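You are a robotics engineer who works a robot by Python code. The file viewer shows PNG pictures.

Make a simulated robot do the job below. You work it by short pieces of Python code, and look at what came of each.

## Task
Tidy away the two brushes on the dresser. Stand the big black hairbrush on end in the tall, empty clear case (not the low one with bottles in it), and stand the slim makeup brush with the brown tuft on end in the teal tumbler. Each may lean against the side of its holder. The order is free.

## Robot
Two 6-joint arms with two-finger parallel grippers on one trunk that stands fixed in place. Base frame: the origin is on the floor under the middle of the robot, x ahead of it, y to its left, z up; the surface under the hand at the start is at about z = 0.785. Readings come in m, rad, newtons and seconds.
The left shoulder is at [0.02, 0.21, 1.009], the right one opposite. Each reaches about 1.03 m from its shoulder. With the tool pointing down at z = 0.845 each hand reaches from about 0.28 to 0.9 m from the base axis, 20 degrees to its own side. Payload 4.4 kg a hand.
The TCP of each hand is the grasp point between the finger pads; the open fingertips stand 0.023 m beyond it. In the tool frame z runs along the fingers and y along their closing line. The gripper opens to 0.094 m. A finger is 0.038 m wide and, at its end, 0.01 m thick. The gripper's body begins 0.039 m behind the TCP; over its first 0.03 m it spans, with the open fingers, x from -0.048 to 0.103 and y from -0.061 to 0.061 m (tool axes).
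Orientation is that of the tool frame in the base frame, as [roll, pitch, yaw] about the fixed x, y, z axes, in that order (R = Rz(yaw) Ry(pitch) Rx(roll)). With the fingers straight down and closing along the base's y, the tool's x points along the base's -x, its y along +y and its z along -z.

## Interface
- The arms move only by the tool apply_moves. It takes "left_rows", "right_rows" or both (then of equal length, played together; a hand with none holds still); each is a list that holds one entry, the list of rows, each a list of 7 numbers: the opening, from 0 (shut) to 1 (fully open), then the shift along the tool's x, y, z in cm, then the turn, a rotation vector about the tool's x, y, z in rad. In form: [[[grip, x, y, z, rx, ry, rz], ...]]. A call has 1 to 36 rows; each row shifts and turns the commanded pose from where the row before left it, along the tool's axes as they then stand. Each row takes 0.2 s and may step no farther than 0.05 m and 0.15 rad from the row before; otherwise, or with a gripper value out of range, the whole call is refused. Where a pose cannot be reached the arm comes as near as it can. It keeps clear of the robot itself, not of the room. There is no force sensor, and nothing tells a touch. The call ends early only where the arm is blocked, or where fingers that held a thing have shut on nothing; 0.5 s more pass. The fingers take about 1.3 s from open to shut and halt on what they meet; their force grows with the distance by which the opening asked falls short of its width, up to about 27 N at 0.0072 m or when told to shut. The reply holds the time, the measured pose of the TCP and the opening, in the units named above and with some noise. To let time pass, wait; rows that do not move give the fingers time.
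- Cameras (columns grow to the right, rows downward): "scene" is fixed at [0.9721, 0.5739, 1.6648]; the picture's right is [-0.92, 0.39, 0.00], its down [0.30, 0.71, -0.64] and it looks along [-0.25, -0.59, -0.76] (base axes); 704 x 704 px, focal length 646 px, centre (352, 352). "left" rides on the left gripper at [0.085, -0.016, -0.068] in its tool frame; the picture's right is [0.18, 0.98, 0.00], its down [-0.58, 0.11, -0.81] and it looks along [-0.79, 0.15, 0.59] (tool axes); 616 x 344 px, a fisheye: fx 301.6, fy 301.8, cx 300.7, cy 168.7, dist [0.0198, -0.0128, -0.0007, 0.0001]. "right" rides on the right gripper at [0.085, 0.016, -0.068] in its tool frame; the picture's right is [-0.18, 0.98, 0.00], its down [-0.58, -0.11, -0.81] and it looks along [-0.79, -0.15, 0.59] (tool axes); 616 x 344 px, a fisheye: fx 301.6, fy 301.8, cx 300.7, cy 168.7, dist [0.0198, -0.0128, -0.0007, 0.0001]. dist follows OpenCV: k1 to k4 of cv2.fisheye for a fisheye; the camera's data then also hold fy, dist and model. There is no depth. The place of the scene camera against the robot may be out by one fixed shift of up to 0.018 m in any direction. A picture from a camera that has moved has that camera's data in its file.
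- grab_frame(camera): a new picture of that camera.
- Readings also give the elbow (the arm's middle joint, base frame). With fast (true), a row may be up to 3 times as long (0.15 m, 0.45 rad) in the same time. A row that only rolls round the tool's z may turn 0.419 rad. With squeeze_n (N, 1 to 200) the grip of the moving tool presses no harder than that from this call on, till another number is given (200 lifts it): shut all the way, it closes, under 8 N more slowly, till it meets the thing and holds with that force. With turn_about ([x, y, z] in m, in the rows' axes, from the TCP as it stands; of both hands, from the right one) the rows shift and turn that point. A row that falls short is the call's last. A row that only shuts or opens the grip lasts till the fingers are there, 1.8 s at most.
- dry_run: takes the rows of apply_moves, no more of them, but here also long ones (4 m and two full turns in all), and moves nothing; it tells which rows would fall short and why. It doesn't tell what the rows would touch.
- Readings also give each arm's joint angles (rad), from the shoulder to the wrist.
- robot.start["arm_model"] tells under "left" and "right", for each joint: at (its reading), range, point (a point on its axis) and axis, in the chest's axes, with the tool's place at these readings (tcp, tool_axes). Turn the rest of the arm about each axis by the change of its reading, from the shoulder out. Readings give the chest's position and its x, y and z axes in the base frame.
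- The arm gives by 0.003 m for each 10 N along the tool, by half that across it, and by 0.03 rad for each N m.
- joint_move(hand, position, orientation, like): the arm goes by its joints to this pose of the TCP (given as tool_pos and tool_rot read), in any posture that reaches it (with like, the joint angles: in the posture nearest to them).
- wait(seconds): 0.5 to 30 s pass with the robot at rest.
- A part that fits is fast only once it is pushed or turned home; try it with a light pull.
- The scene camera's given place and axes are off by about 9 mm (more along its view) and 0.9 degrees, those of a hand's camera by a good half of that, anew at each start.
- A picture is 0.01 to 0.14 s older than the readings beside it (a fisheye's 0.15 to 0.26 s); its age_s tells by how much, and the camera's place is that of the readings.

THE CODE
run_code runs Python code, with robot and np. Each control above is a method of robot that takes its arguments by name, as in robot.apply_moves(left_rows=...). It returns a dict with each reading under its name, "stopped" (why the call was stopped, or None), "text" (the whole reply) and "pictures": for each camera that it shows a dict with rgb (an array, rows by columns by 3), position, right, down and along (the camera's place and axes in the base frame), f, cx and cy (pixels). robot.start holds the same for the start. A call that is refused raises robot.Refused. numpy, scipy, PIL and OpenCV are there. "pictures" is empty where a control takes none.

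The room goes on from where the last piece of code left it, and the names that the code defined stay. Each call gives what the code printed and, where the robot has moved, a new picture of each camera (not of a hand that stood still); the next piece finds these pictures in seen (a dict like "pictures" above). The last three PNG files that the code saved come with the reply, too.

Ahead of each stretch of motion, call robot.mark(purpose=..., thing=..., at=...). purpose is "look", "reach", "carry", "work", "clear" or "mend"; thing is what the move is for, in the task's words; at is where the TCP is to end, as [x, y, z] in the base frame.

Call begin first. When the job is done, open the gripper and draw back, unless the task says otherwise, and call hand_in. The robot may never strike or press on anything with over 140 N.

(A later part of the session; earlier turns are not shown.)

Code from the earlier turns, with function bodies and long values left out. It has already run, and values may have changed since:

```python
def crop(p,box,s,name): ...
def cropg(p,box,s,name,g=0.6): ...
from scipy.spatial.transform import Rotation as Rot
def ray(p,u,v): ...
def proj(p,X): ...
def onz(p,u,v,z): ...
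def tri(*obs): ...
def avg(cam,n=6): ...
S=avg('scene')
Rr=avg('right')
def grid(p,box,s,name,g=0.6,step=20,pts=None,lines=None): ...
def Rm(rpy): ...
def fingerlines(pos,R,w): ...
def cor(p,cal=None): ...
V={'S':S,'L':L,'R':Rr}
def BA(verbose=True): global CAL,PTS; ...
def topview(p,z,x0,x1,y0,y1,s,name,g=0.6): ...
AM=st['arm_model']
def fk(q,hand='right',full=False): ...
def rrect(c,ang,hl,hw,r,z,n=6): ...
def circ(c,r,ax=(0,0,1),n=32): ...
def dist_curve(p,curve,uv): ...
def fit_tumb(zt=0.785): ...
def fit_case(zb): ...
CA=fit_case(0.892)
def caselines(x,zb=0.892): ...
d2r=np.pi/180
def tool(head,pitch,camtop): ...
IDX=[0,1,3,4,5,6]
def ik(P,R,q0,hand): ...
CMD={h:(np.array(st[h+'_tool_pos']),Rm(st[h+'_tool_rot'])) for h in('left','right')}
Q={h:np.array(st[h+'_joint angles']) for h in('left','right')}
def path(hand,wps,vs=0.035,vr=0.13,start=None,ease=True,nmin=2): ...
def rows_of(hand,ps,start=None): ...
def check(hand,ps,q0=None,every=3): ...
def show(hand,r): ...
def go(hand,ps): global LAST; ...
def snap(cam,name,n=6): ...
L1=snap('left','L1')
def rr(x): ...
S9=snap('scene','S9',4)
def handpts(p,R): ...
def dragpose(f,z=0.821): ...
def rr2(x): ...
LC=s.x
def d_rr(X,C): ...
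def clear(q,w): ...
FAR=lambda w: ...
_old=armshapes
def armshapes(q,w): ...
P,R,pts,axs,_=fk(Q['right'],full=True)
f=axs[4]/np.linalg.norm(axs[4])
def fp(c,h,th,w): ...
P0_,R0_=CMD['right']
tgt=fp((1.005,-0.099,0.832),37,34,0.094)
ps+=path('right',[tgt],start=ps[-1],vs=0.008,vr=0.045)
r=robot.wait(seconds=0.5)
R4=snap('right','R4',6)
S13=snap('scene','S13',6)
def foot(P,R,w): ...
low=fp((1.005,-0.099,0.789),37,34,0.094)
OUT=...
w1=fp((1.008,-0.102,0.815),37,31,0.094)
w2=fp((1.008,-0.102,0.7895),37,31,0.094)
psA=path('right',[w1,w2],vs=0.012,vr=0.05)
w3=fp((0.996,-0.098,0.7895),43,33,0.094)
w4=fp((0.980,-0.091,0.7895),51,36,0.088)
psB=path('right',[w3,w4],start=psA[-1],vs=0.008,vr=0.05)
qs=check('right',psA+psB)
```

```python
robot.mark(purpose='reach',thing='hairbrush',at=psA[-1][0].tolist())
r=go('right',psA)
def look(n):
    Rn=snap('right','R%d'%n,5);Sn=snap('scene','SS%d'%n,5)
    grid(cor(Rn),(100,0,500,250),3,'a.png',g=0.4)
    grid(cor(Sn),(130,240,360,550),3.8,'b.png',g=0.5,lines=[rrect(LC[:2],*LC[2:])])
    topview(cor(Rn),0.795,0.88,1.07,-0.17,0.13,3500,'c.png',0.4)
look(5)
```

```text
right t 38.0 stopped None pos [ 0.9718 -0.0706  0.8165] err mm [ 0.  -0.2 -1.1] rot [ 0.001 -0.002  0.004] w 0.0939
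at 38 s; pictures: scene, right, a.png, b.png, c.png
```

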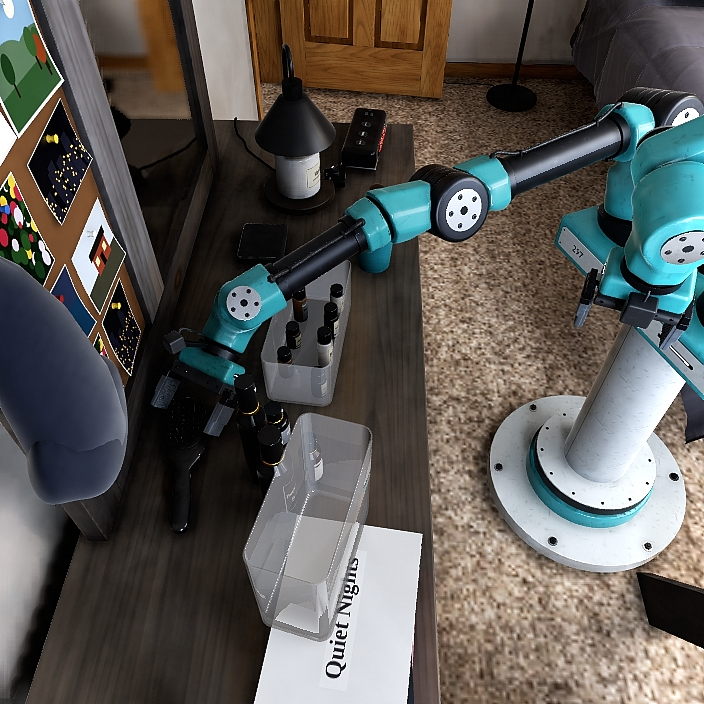

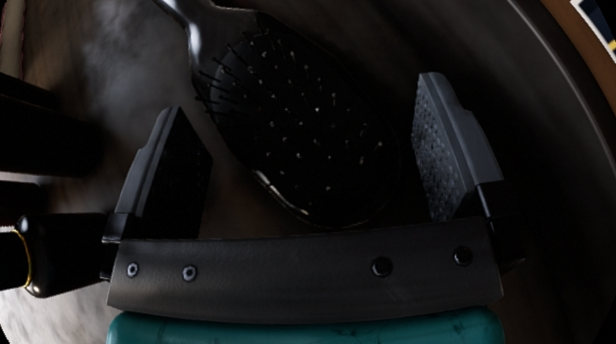

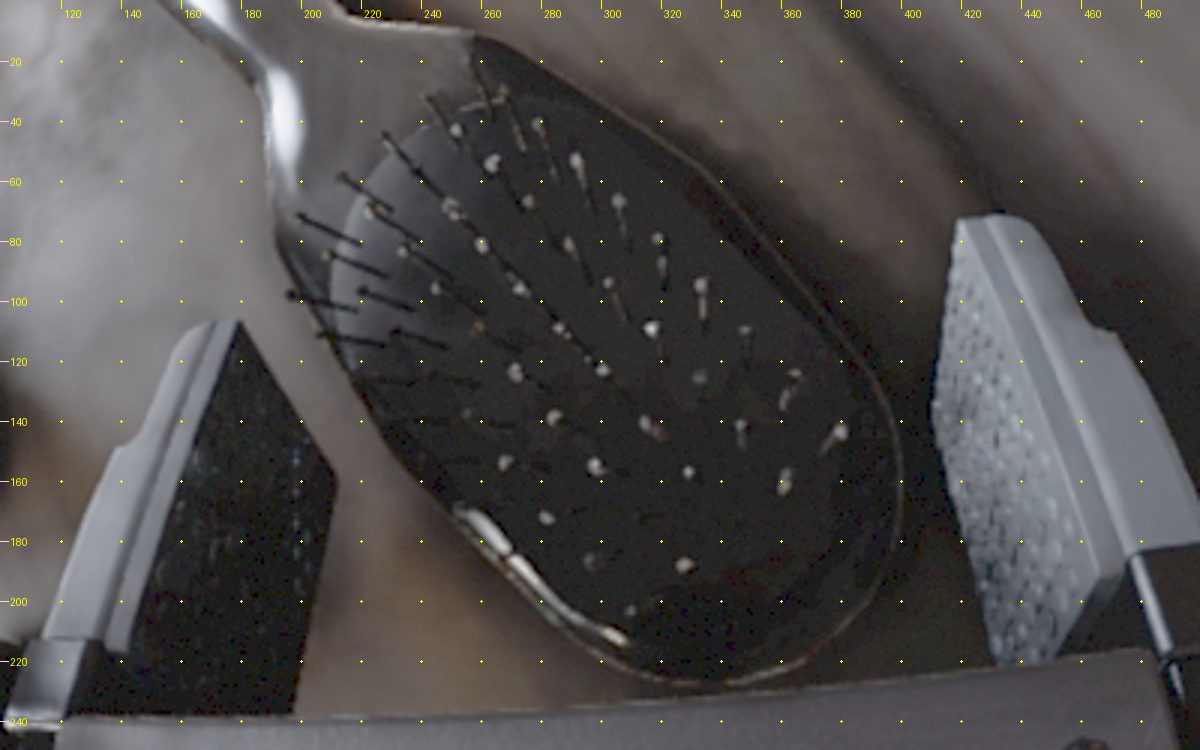

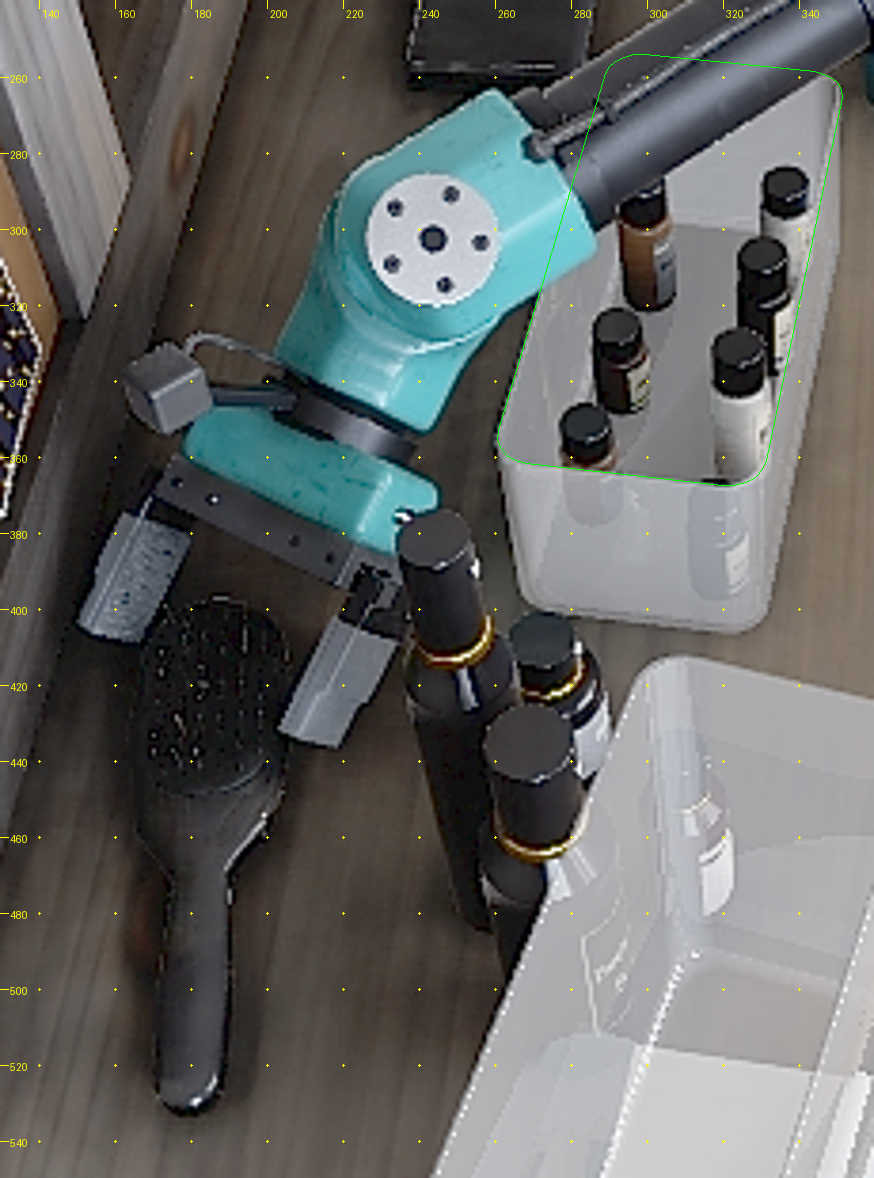

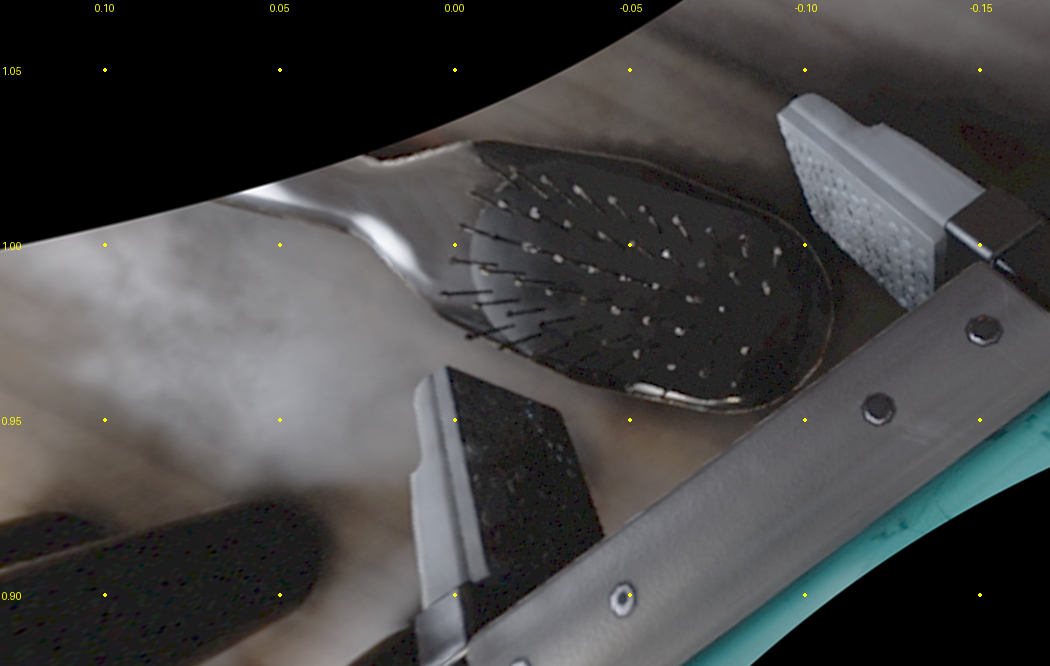

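```python
robot.mark(purpose='work',thing='hairbrush',at=psB[-1][0].tolist())
r=go('right',psB);r=robot.wait(seconds=0.5);show('right',r)
look(6)
```

```text
right t 39.7 stopped None pos [ 0.9405 -0.0678  0.8184] err mm [-0.6  1.3  0. ] rot [ 0.     0.003 -0.004] w 0.0885
right t 40.2 stopped None pos [ 0.9405 -0.0679  0.8182] err mm [-0.6  1.2 -0.2] rot [ 0.001  0.003 -0.003] w 0.0885
at 40 s; pictures: scene, right, a.png, b.png, c.png
```

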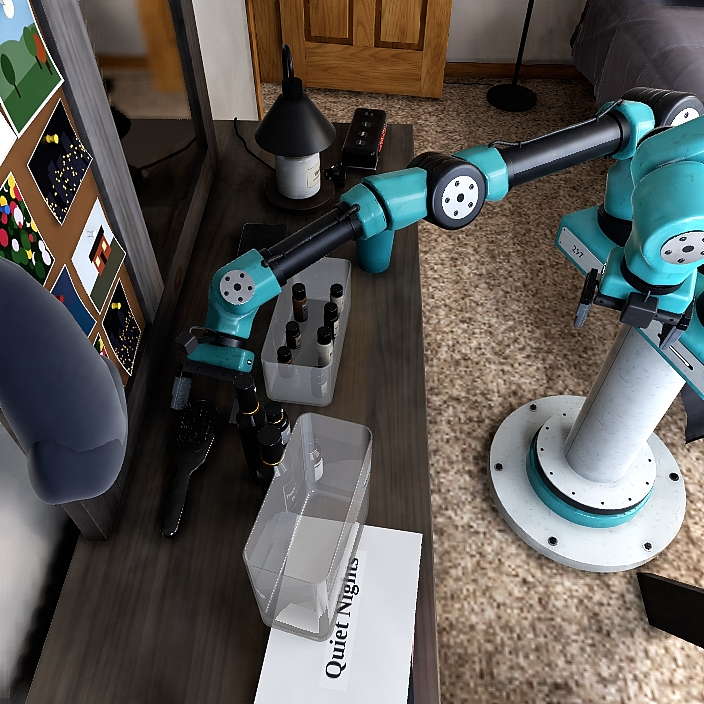

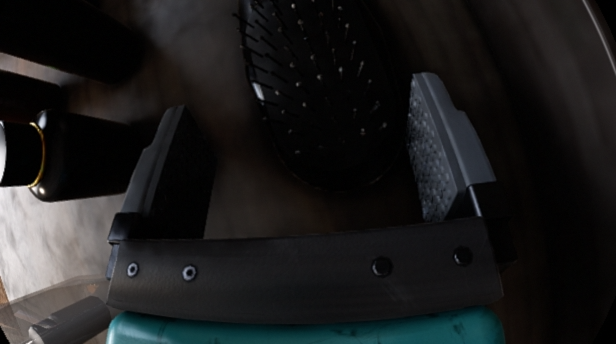

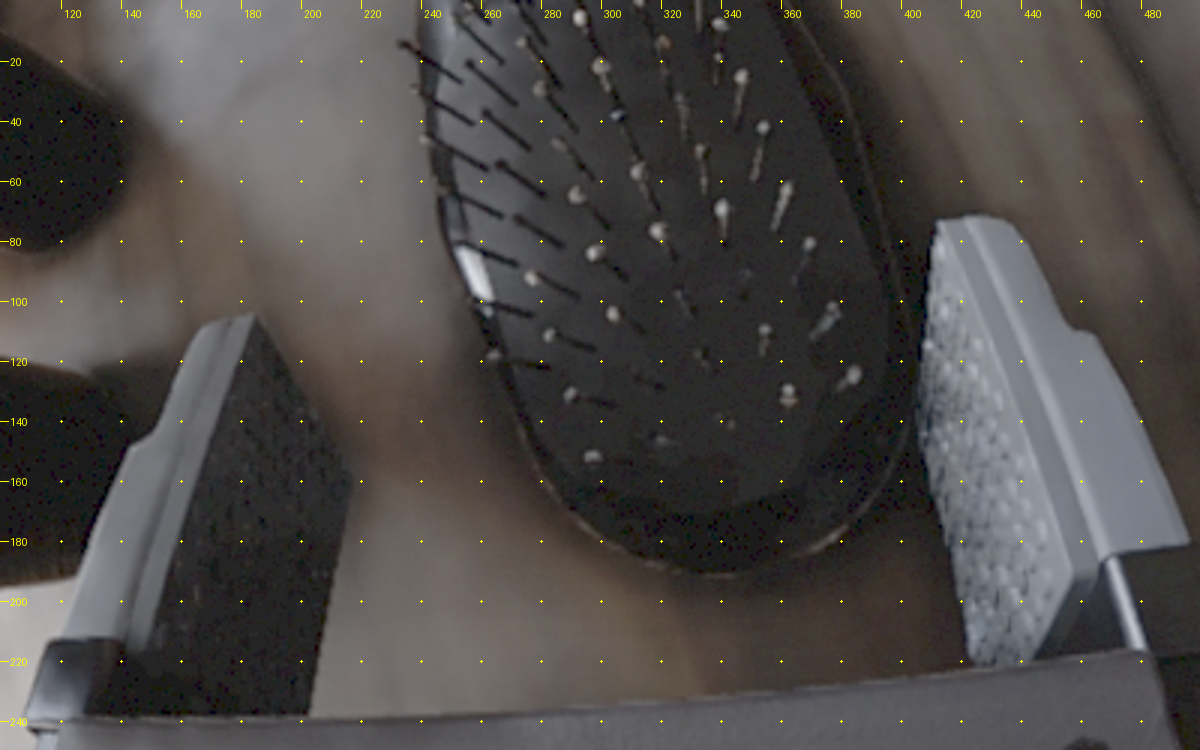

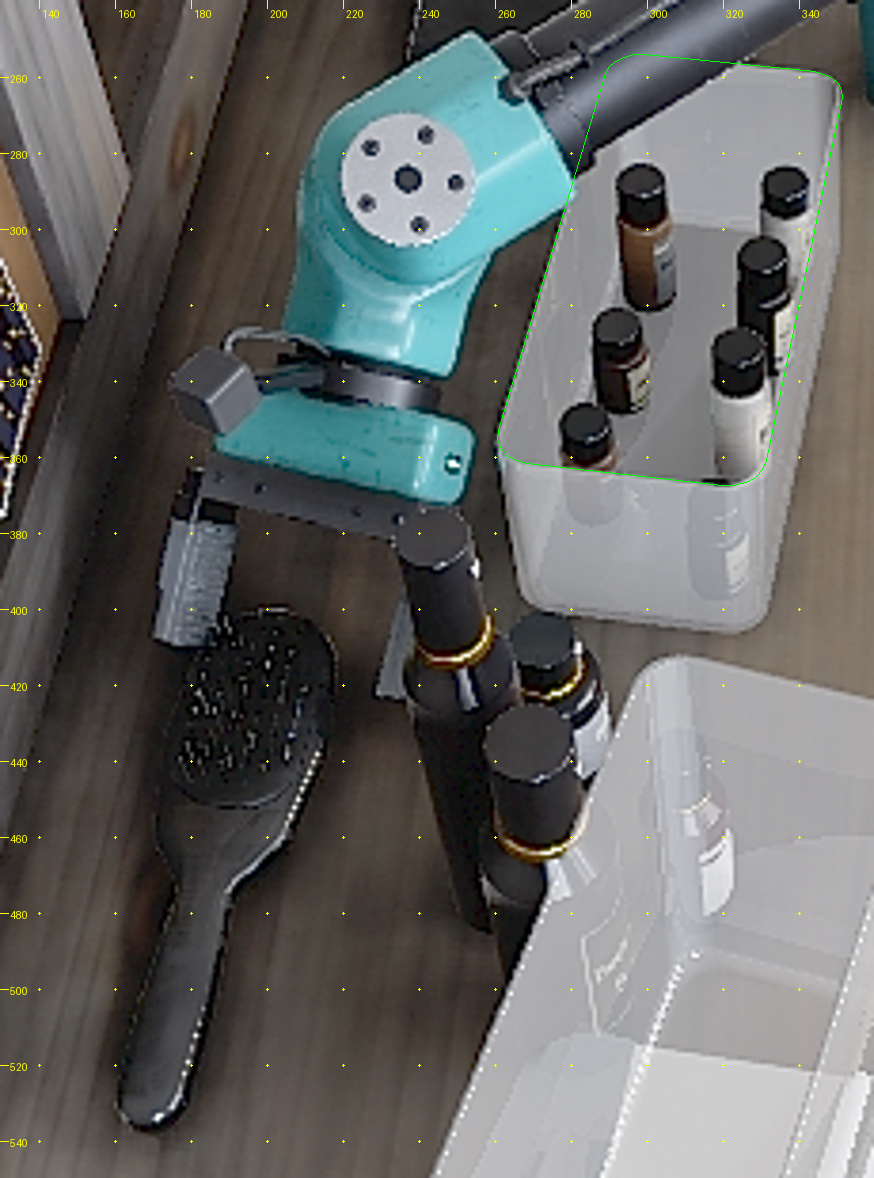

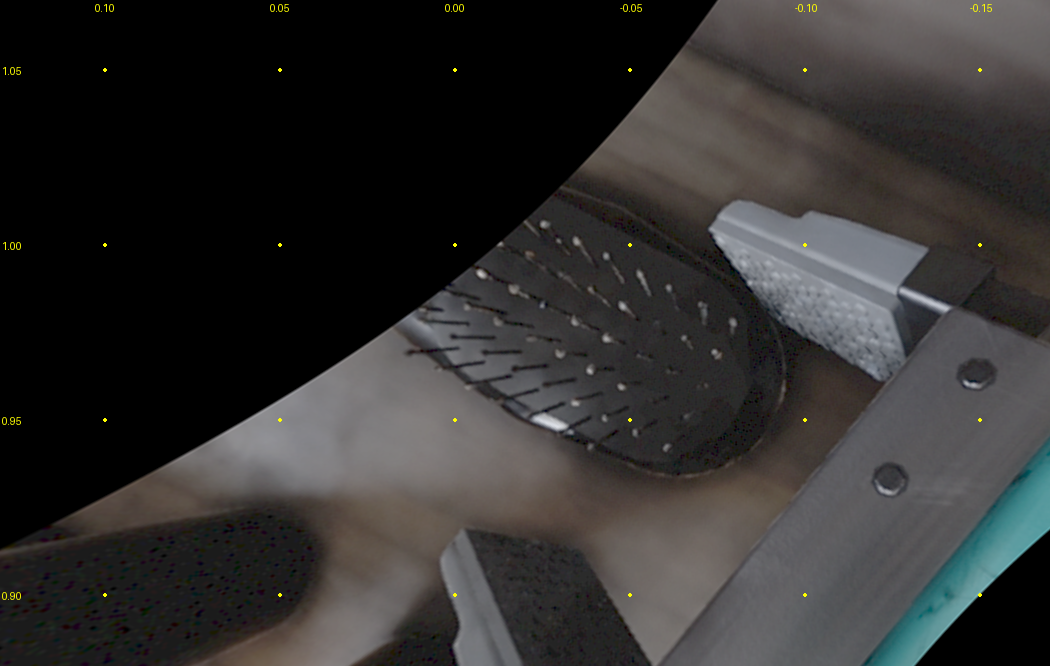

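```python
OUT=np.array([(0.975,0.012),(0.958,-0.008),(0.945,-0.03),(0.936,-0.052),(0.934,-0.066),(0.938,-0.08),(0.949,-0.09),(0.963,-0.094),(0.976,-0.090),(0.987,-0.081),(0.998,-0.067),(1.010,-0.046),(1.017,-0.028)])
e_=onz(cor(V['SS6']),169,535.5,0.795);t_=np.array([0.951,-0.0905]);ax=(e_[:2]-t_);print(e_,np.linalg.norm(ax),np.degrees(np.arctan2(ax[1],ax[0])));ax/=np.linalg.norm(ax)
for h in (44,48,52,56):
  for th in (27,30,33):
   for w in (0.094,0.08):
    a_=np.array([np.cos(h*d2r),np.sin(h*d2r)]);n_=np.array([a_[1],-a_[0]]);i=np.argmax(OUT@n_);base=OUT[i]+0.004*n_;best=None;q=Q['right']
    for t in np.arange(-0.03,0.04,0.003):
        P,R,_=fp(np.r_[base+t*a_,0.788],h,th,w);q,e=ik(P,R,q,'right')
        if e>1e-5 or q[3]<0.28: break
        best=((base+t*a_).round(4),q.copy())
    if best: print(h,th,w,best[0],'d far %.3f'%((best[0]-t_)@ax),clear(best[1],w))
topview(cor(V['SS6']),0.795,0.82,1.12,-0.17,0.16,3000,'c.png',0.4)
```

```text
[1.0553 0.118  0.795 ] 0.23309570878750027 63.432874898868555
44 27 0.094 [ 1.0006 -0.0735] d far 0.037 {'housing': 2, 'bracket': 23, 'tube': 37, 'body': 12, 'fing': 29, 'bottles': 33, 'mirror': 36, 'table': 3, 'tall': 179}
44 27 0.08 [ 0.9963 -0.0776] d far 0.032 {'housing': 7, 'bracket': 26, 'tube': 38, 'body': 17, 'fing': 31, 'bottles': 47, 'mirror': 38, 'table': 3, 'tall': 194}
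44 30 0.094 [ 0.9984 -0.0755] d far 0.035 {'housing': 4, 'bracket': 26, 'tube': 42, 'body': 12, 'fing': 28, 'bottles': 33, 'mirror': 37, 'table': 2, 'tall': 179}
44 30 0.08 [ 0.9941 -0.0797] d far 0.029 {'housing': 9, 'bracket': 29, 'tube': 42, 'body': 17, 'fing': 30, 'bottles': 48, 'mirror': 39, 'table': 2, 'tall': 195}
44 33 0.094 [ 0.9963 -0.0776] d far 0.032 {'housing': 8, 'bracket': 29, 'tube': 46, 'body': 12, 'fing': 28, 'bottles': 33, 'mirror': 37, 'table': 3, 'tall': 180}
44 33 0.08 [ 0.9919 -0.0818] d far 0.026 {'housing': 13, 'bracket': 31, 'tube': 46, 'body': 17, 'fing': 29, 'bottles': 48, 'mirror': 39, 'table': 3, 'tall': 195}
48 27 0.094 [ 0.996 -0.077] d far 0.032 {'housing': 10, 'bracket': 29, 'tube': 39, 'body': 16, 'fing': 19, 'bottles': 34, 'mirror': 40, 'table': 3, 'tall': 183}
48 27 0.08 [ 0.992  -0.0814] d far 0.026 {'housing': 16, 'bracket': 29, 'tube': 40, 'body': 22, 'fing': 26, 'bottles': 48, 'mirror': 42, 'table': 3, 'tall': 198}
48 30 0.094 [ 0.994  -0.0792] d far 0.029 {'housing': 12, 'bracket': 32, 'tube': 43, 'body': 16, 'fing': 19, 'bottles': 35, 'mirror': 40, 'table': 3, 'tall': 183}
48 30 0.08 [ 0.988  -0.0859] d far 0.021 {'housing': 17, 'bracket': 34, 'tube': 46, 'body': 21, 'fing': 24, 'bottles': 49, 'mirror': 43, 'table': 3, 'tall': 200}
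48 33 0.094 [ 0.992  -0.0814] d far 0.026 {'housing': 16, 'bracket': 34, 'tube': 48, 'body': 16, 'fing': 18, 'bottles': 34, 'mirror': 41, 'table': 3, 'tall': 184}
48 33 0.08 [ 0.986  -0.0881] d far 0.018 {'housing': 21, 'bracket': 38, 'tube': 49, 'body': 21, 'fing': 23, 'bottles': 48, 'mirror': 43, 'table': 2, 'tall': 200}
52 27 0.094 [ 0.9901 -0.0836] d far 0.024 {'housing': 20, 'bracket': 31, 'tube': 42, 'body': 21, 'fing': 13, 'bottles': 35, 'mirror': 43, 'table': 3, 'tall': 190}
52 27 0.08 [ 0.9845 -0.0907] d far 0.015 {'housing': 26, 'bracket': 33, 'tube': 44, 'body': 27, 'fing': 25, 'bottles': 49, 'mirror': 45, 'table': 3, 'tall': 207}
52 30 0.094 [ 0.9882 -0.086 ] d far 0.021 {'housing': 21, 'bracket': 35, 'tube': 47, 'body': 21, 'fing': 13, 'bottles': 35, 'mirror': 44, 'table': 3, 'tall': 191}
52 30 0.08 [ 0.9827 -0.0931] d far 0.012 {'housing': 27, 'bracket': 36, 'tube': 49, 'body': 27, 'fing': 25, 'bottles': 49, 'mirror': 45, 'table': 3, 'tall': 207}
52 33 0.094 [ 0.9845 -0.0907] d far 0.015 {'housing': 23, 'bracket': 40, 'tube': 52, 'body': 20, 'fing': 12, 'bottles': 35, 'mirror': 44, 'table': 3, 'tall': 194}
at 40 s; pictures: c.png
```

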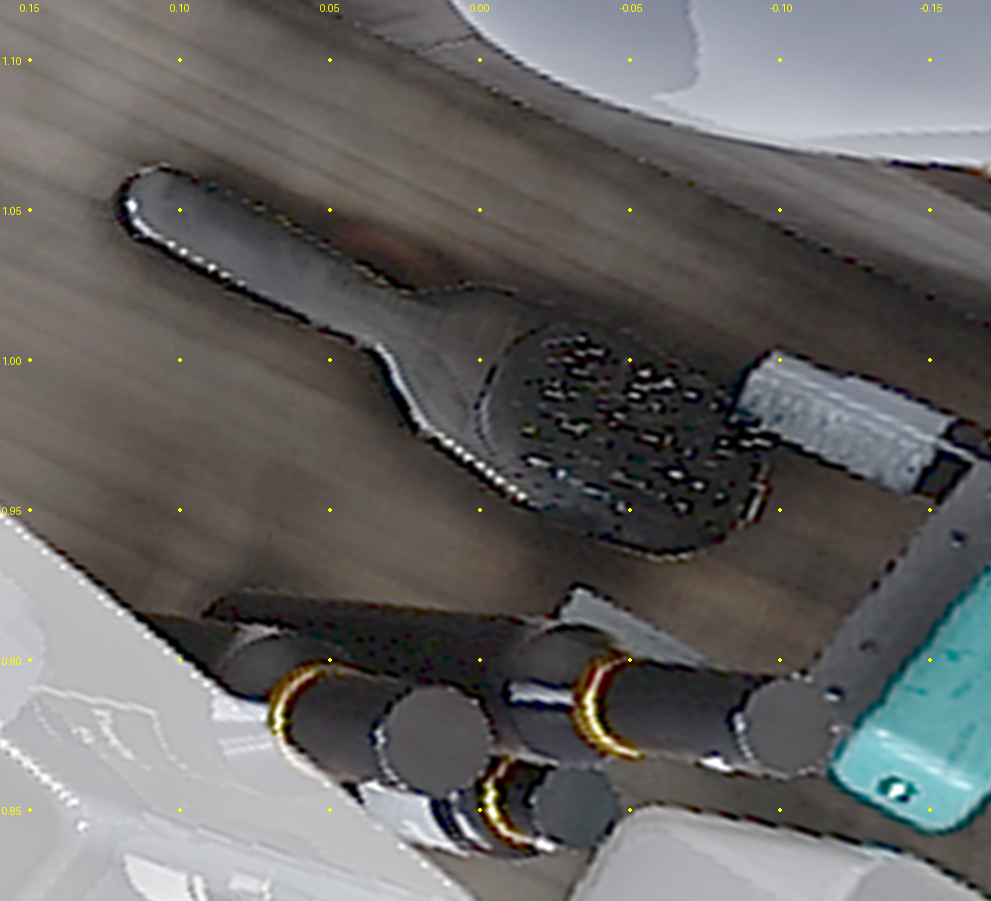

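```python
g1=fp((0.987,-0.0915,0.7895),49,33,0.094);g2=fp((0.9955,-0.078,0.788),47,30,0.094)
ps=[(*CMD['right'],1.0)][:0]+path('right',[g1,g2],vs=0.007,vr=0.05)
ps=[(p,R,1.0) for p,R,g in ps]
qs=check('right',ps)
for q,p in zip(qs,ps): print(q[3].round(2),(p[0]+p[1]@FAR(0.094)).round(4),clear(q,0.094))
t=robot.dry_run(right_rows=[rows_of('right',ps)])['text'];print(t)
if 'every row is in reach' in t:
    robot.mark(purpose='reach',thing='hairbrush',at=g2[0].tolist())
    KW=dict(squeeze_n=25);r=go('right',ps+[(g2[0],g2[1],g) for g in (0.92,0.84,0.77,0.71,0.0)]);KW={}
    look(7)
```

```text
0 [ 0.943 -0.069  0.818] wr [ 0.85 -0.18  0.92] [-0.07  1.48  0.35  0.55  0.76  1.92] err 0.0000 dq 0.02
3 [ 0.952 -0.059  0.817] wr [ 0.849 -0.171  0.907] [-0.07  1.51  0.32  0.63  0.7   1.89] err 0.0000 dq 0.03
5 [ 0.954 -0.054  0.816] wr [ 0.849 -0.166  0.904] [-0.08  1.53  0.29  0.64  0.69  1.9 ] err 0.0000 dq 0.01
0.35 [ 0.9838 -0.0928  0.7895] {'housing': 21, 'bracket': 43, 'tube': 56, 'body': 19, 'fing': 11, 'bottles': 36, 'mirror': 44, 'table': 4, 'tall': 193}
0.36 [ 0.9867 -0.0916  0.7895] {'housing': 20, 'bracket': 40, 'tube': 53, 'body': 18, 'fing': 13, 'bottles': 37, 'mirror': 41, 'table': 4, 'tall': 193}
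0.35 [ 0.9904 -0.0882  0.7891] {'housing': 17, 'bracket': 37, 'tube': 49, 'body': 18, 'fing': 15, 'bottles': 38, 'mirror': 39, 'table': 4, 'tall': 190}
0.32 [ 0.9931 -0.0834  0.7886] {'housing': 14, 'bracket': 33, 'tube': 46, 'body': 17, 'fing': 18, 'bottles': 36, 'mirror': 39, 'table': 3, 'tall': 186}
0.3 [ 0.9947 -0.0798  0.7882] {'housing': 12, 'bracket': 31, 'tube': 44, 'body': 16, 'fing': 20, 'bottles': 35, 'mirror': 39, 'table': 3, 'tall': 183}
0.29 [ 0.9955 -0.078   0.788 ] {'housing': 10, 'bracket': 30, 'tube': 43, 'body': 15, 'fing': 21, 'bottles': 34, 'mirror': 39, 'table': 3, 'tall': 182}
every row is in reach
right t 44.5 stopped None pos [ 0.9529 -0.0534  0.8168] err mm [-1.1  0.2  0.8] rot [-0.001  0.003 -0.002] w 0.0
at 45 s; pictures: scene, right, a.png, b.png, c.png
```

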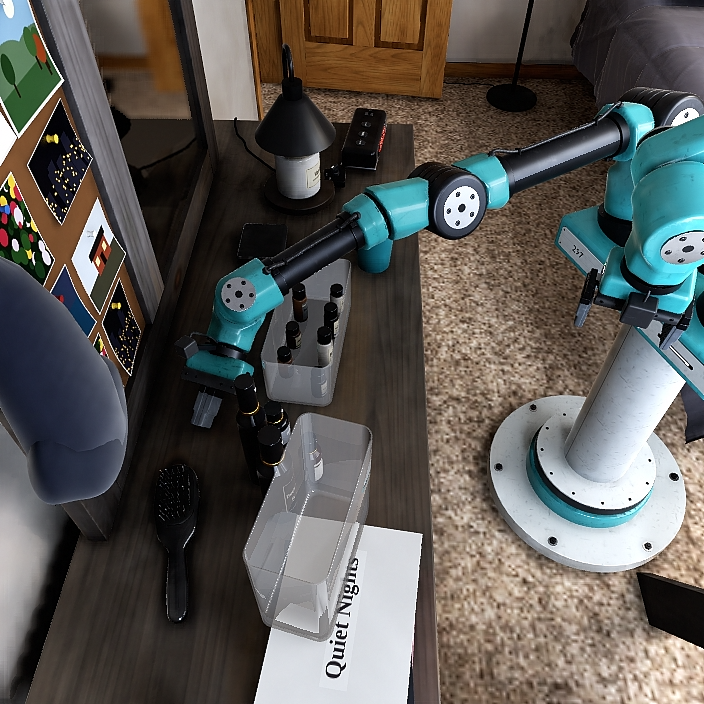

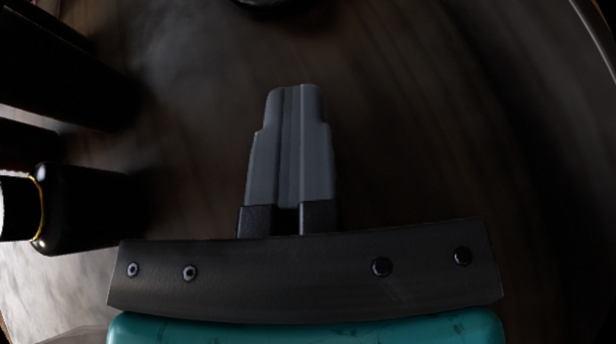

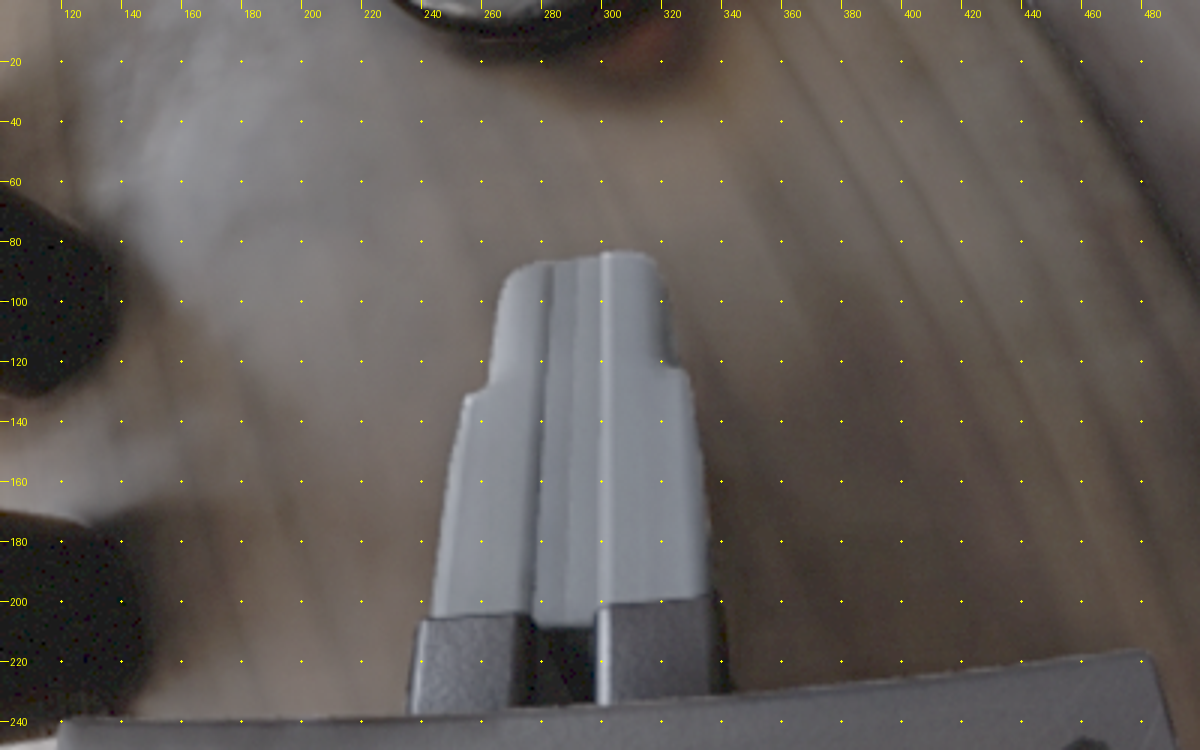

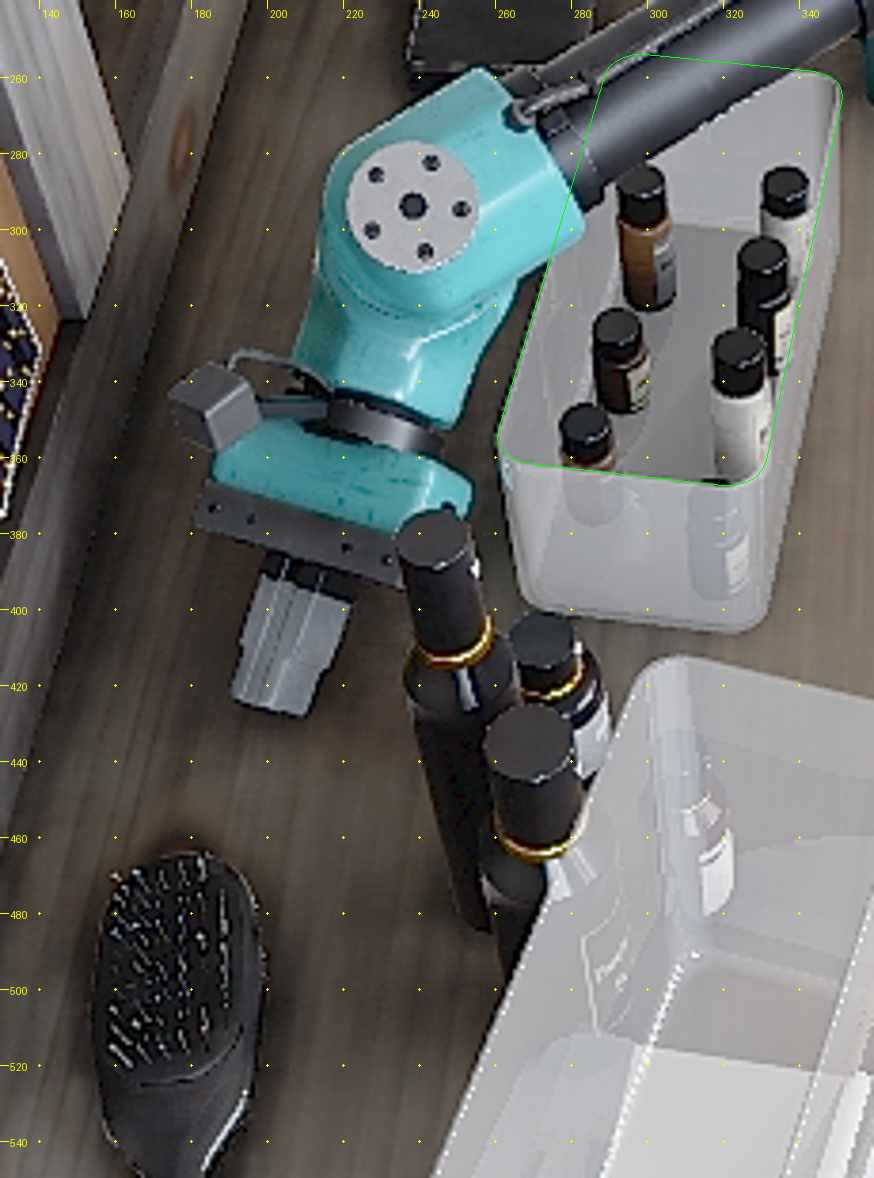

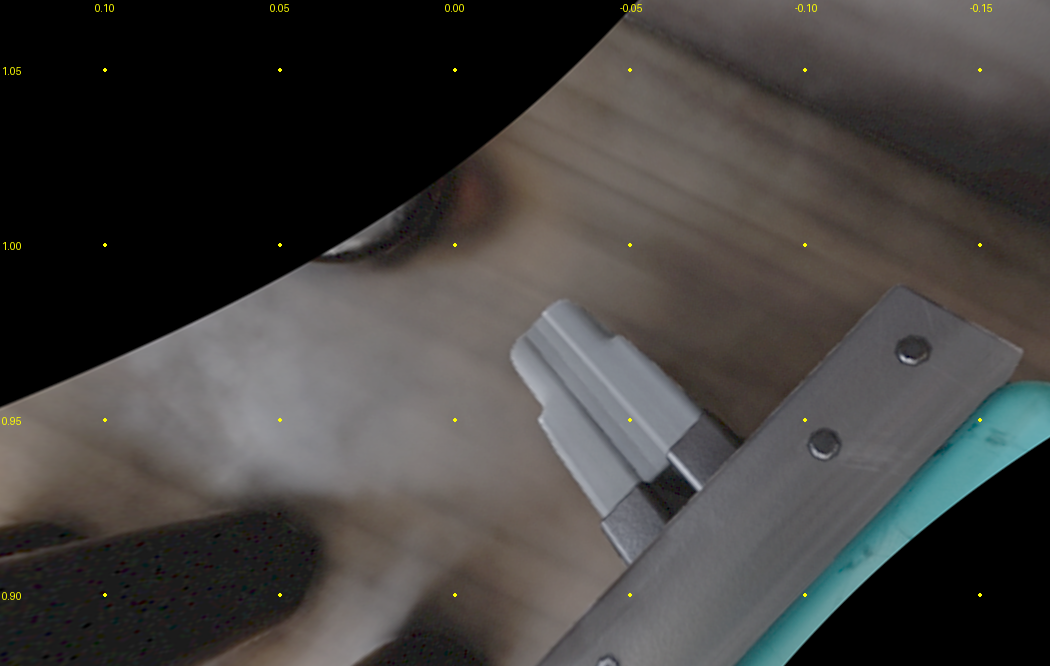

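```python
S7c=cor(V['SS7'])
topview(S7c,0.797,0.84,1.2,-0.1,0.3,2700,'a.png',0.4)
# cap: visual hull from three pictures
from matplotlib.path import Path as MP
```

```text
Traceback (most recent call last):
  File "code43", line 5, in <module>
    from matplotlib.path import Path as MP
ModuleNotFoundError: No module named 'matplotlib'
at 45 s; pictures: a.png
```

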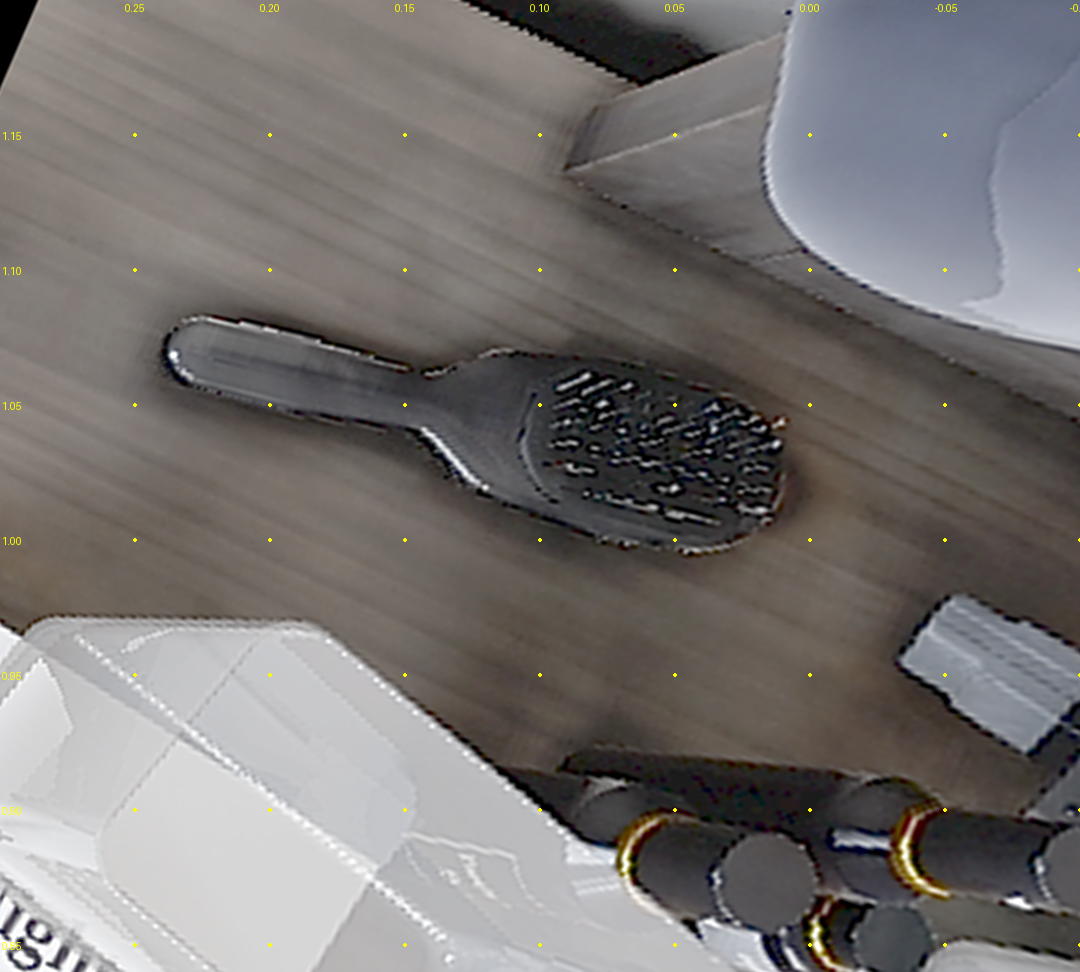

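```python
grid(cor(Rr),(480,160,616,344),5,'a.png',g=0.5)
grid(cor(L1),(0,200,120,344),6,'b.png',g=0.5)
grid(cor(S),(0,230,200,560),3,'c.png',g=0.6)
Sc,Rc=cor(S),cor(Rr)
print('lamp top',tri((Sc,292,82),(Rc,66,66)),tri((Sc,287,46),(Rc,17,106)))
print('stick top',[onz(cor(S9),377,188,z) for z in (0.95,0.96,0.97)])
```

```text
lamp top (array([ 0.6068, -0.5602,  1.0403]), [0.0013, 0.0013]) (array([ 0.5995, -0.6019,  1.093 ]), [0.0021, 0.0021])
stick top [array([ 0.542 , -0.3081,  0.95  ]), array([ 0.5481, -0.2957,  0.96  ]), array([ 0.5543, -0.2834,  0.97  ])]
at 45 s; pictures: a.png, b.png, c.png
```

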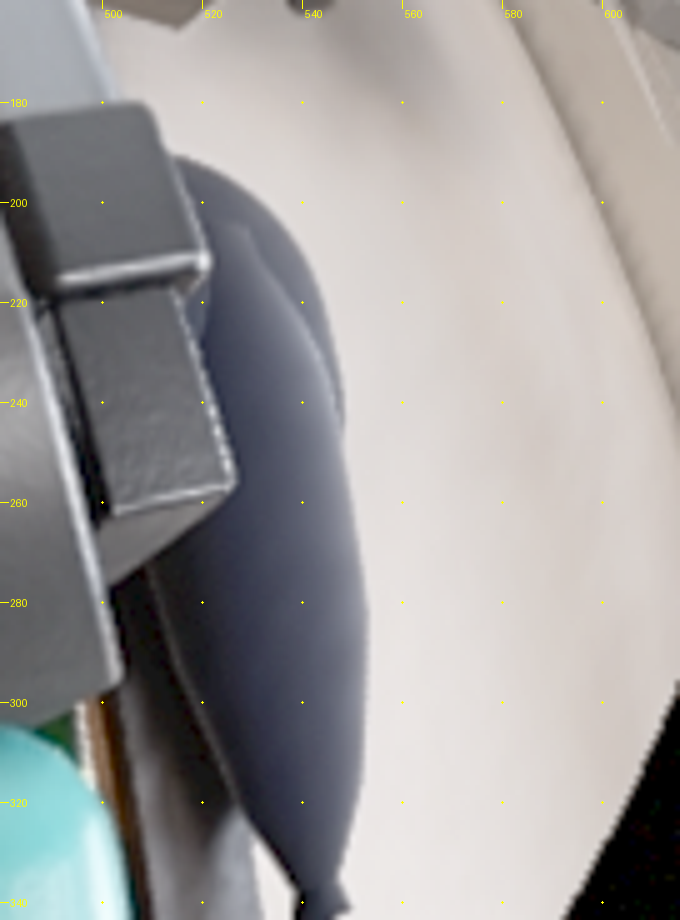

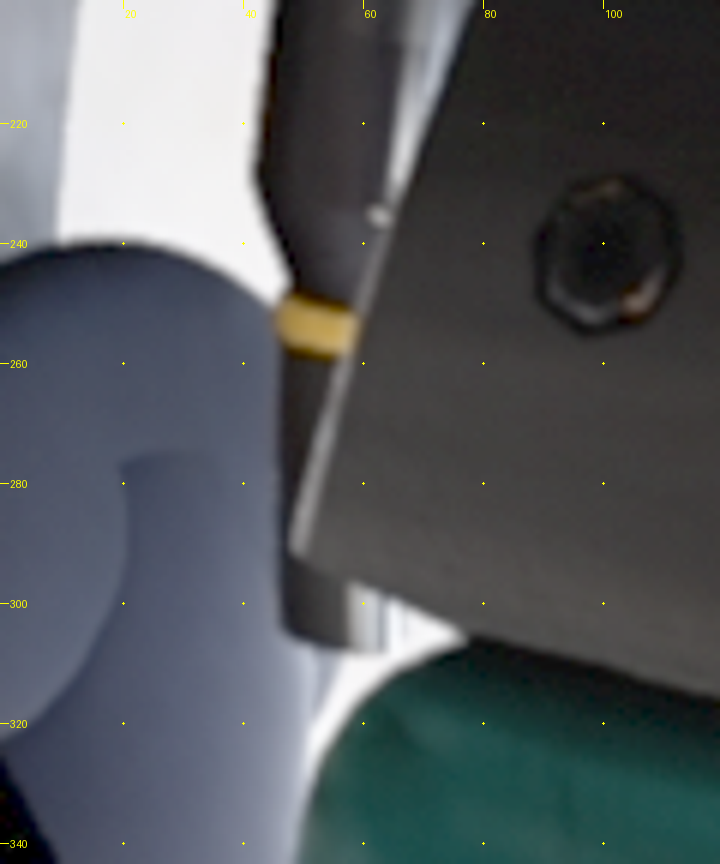

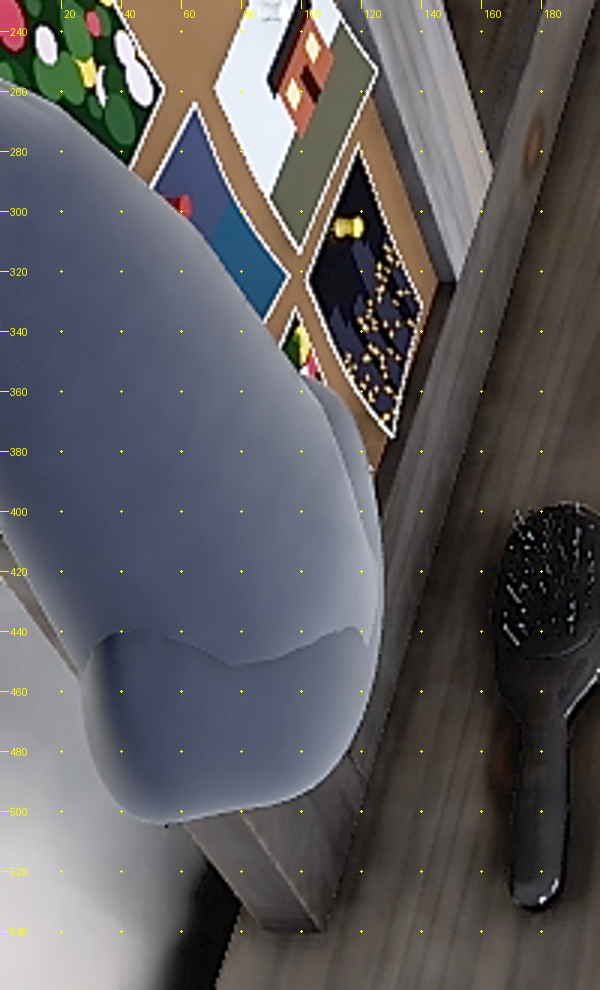

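```python
THG=50;SD=np.array([-np.cos(THG*d2r),0,np.sin(THG*d2r)]);SL=0.143;STIP=SL*SD
BOT=[np.array([*PTS[k][:2],0,r_,r_,r_,z_]) for k,r_,z_ in(('T1',0.019,0.96),('T1',0.013,1.019),('T2',0.023,0.93),('T2',0.015,0.984),('T3',0.021,0.869),('T4',0.02,0.893))]
def rake(C,hs,ps_,rho):
    B=tool(hs,ps_,True)@Rot.from_rotvec([0,0,rho*d2r]).as_matrix()   # z along the stick
    R=B@Rot.from_rotvec([0,(90-THG)*d2r,0]).as_matrix()
    return np.array(C)-R@STIP,R
P,R=rake([1,0,0.8],57,45,0);print(R@SD,tool(57,45,True)[:,2])
hb_t=np.array([1.019,0.011]);hb_u=np.array([np.cos(77.4*d2r),np.sin(77.4*d2r)]);hb_l=np.array([hb_u[1],-hb_u[0]])
edge=hb_t+0.096*hb_u+0.004*hb_l
res=[]
for hs in (50,58,66,74):
  for ps_ in (38,44,50):
    for rho in (-60,-45,-30,-15,0,15,30,45,60):
        h=np.array([np.cos(hs*d2r),np.sin(hs*d2r)]);zl=0.808
        low=edge+h*((0.824-zl)/np.tan(ps_*d2r)+0.006)
        C=np.r_[low+h*0.015*np.sin(ps_*d2r),zl+0.015*np.cos(ps_*d2r)]
        P,R=rake(C,hs,ps_,rho);q,e=ik(P,R,[-0.2,1.4,0,0.4,1.0,0.5,1.8],'right')
        if e<1e-4:
            c=clear(q,0.03);res.append((min(c.values()),hs,ps_,rho,C.round(3),P.round(3),q[IDX].round(2),c))
for x in sorted(res,key=lambda x:-x[0])[:10]: print(x)
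```

```text
[ 0.3851  0.593  -0.7071] [ 0.3851  0.593  -0.7071]
at 45 s; pictures: none, as the robot has not moved
```

```python
from scipy.optimize import minimize
import time
def stickpose(q,thg,L=0.143):
    P,R=fk(q);sd=R@np.array([-np.cos(thg),0,np.sin(thg)]);return P+L*sd,sd,P,R
# fast point model of the arm
ang=np.linspace(0,2*np.pi,16,endpoint=False)
def boxp(x,y,z,n=4): 
    g=np.array([[i,j,k] for i in np.linspace(*x,n) for j in np.linspace(*y,n) for k in np.linspace(*z,n+2)]);return g
def toolpts(w): return np.concatenate([boxp((-0.024,0.024),(-0.048,0.048),(-0.095,-0.039)),boxp((-0.048,-0.02),(-0.016,0.016),(-0.08,-0.039),3),boxp((-0.019,0.019),(-w/2-0.014,w/2+0.014),(-0.055,0.023),3),boxp((0.075,0.105),(0,0.034),(-0.092,-0.058),2)]+[np.c_[0.042*np.cos(ang),0.042*np.sin(ang),np.full(16,z)] for z in(-0.1,-0.12,-0.14,-0.16)])
TP=toolpts(0.03)
def armpts(q,TP=TP):
    P,R,pts,axs,_=fk(q,full=True);W=pts[5];a6=axs[5]/np.linalg.norm(axs[5]);f=axs[4]/np.linalg.norm(axs[4]);g=np.cross(a6,f)
    ring=np.outer(np.cos(ang),f)+np.outer(np.sin(ang),g);ring2=np.outer(np.cos(ang),a6)+np.outer(np.sin(ang),g)
    return np.concatenate([P+TP@R.T]+[W+t*a6+0.042*ring for t in(-0.04,-0.015,0.01,0.04,0.07,0.1)]+[W+0.07*a6-b*f+0.037*ring2 for b in np.arange(0.03,0.25,0.03)])
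def clr(q,TP=TP):
    A=armpts(q,TP);return np.array([d_rr(A,LC).min(),min(d_rr(A,B).min() for B in BOT),0.992-(A[:,:2]@[0.904,-0.428]).max(),d_rr(A,CA).min()])
def hookq(x):
    q=np.zeros(7);q[IDX]=x[:6];C,sd,P,R=stickpose(q,x[6],LL);pit=np.arcsin(-sd[2]);h=sd[:2]/np.linalg.norm(sd[:2])
    low=np.r_[C[:2]-h*0.015*np.sin(pit),C[2]-0.015*np.cos(pit)];return q,low,pit,h
rg=np.array(AM['right']['range'])[IDX];rg[2,0]=0.3
for LL in (0.143,0.155):
  for pmin in (30,38,45):
    f=lambda x:-(hookq(x)[1][:2]-hb_t)@hb_u*10
    cons=[dict(type='eq',fun=lambda x:np.r_[hookq(x)[1][2]-0.812,(hookq(x)[1][:2]-hb_t)@hb_l-0.005]*10),dict(type='ineq',fun=lambda x:np.r_[(clr(hookq(x)[0])-0.012)*10,hookq(x)[2]-pmin*d2r])]
    s=minimize(f,[-0.2,1.5,0.3,0.8,0.5,2.0,1.0],bounds=list(rg)+[(0.3,1.57)],constraints=cons,method='SLSQP',options=dict(maxiter=60))
    q,low,pit,h=hookq(s.x);P,R=fk(q)
    print(LL,pmin,s.success,'d %.3f'%(-s.fun/10),'thg %.0f pit %.0f hs %.0f'%(s.x[6]/d2r,pit/d2r,np.degrees(np.arctan2(h[1],h[0]))),q[IDX].round(2),P.round(3),R[:,2].round(2),R[:,0].round(2),clr(q).round(3))
```

```text
0.143 30 True d 0.105 thg 79 pit 30 hs 46 [-0.18  1.49  0.3   0.79  0.54  2.08] [0.966 0.029 0.896] [ 0.68  0.65 -0.34] [0.38 0.08 0.92] [0.012 0.012 0.089 0.146]
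0.143 38 True d 0.106 thg 53 pit 38 hs 59 [-0.23  1.52  0.3   0.56  0.19  3.  ] [0.994 0.025 0.912] [ 0.87  0.42 -0.26] [ 0.48 -0.56  0.67] [0.012 0.012 0.053 0.137]
0.143 45 True d 0.090 thg 55 pit 45 hs 56 [-0.24  1.5   0.3   0.37  0.26  3.  ] [0.993 0.023 0.924] [ 0.84  0.44 -0.33] [ 0.51 -0.39  0.77] [0.034 0.012 0.053 0.134]
0.155 30 True d 0.128 thg 63 pit 31 hs 58 [-0.21  1.5   0.3   0.69  0.32  3.  ] [0.985 0.029 0.904] [ 0.81  0.51 -0.3 ] [ 0.58 -0.6   0.55] [0.012 0.012 0.05  0.145]
0.155 38 True d 0.117 thg 51 pit 38 hs 61 [-0.23  1.51  0.3   0.58  0.18  3.  ] [0.995 0.025 0.919] [ 0.87  0.42 -0.25] [ 0.47 -0.58  0.67] [0.017 0.012 0.053 0.137]
0.155 45 True d 0.102 thg 44 pit 45 hs 63 [-0.25  1.51  0.3   0.45  0.13  3.  ] [1.    0.022 0.932] [ 0.9   0.38 -0.23] [ 0.41 -0.5   0.76] [0.025 0.012 0.056 0.129]
at 45 s; pictures: none, as the robot has not moved
```

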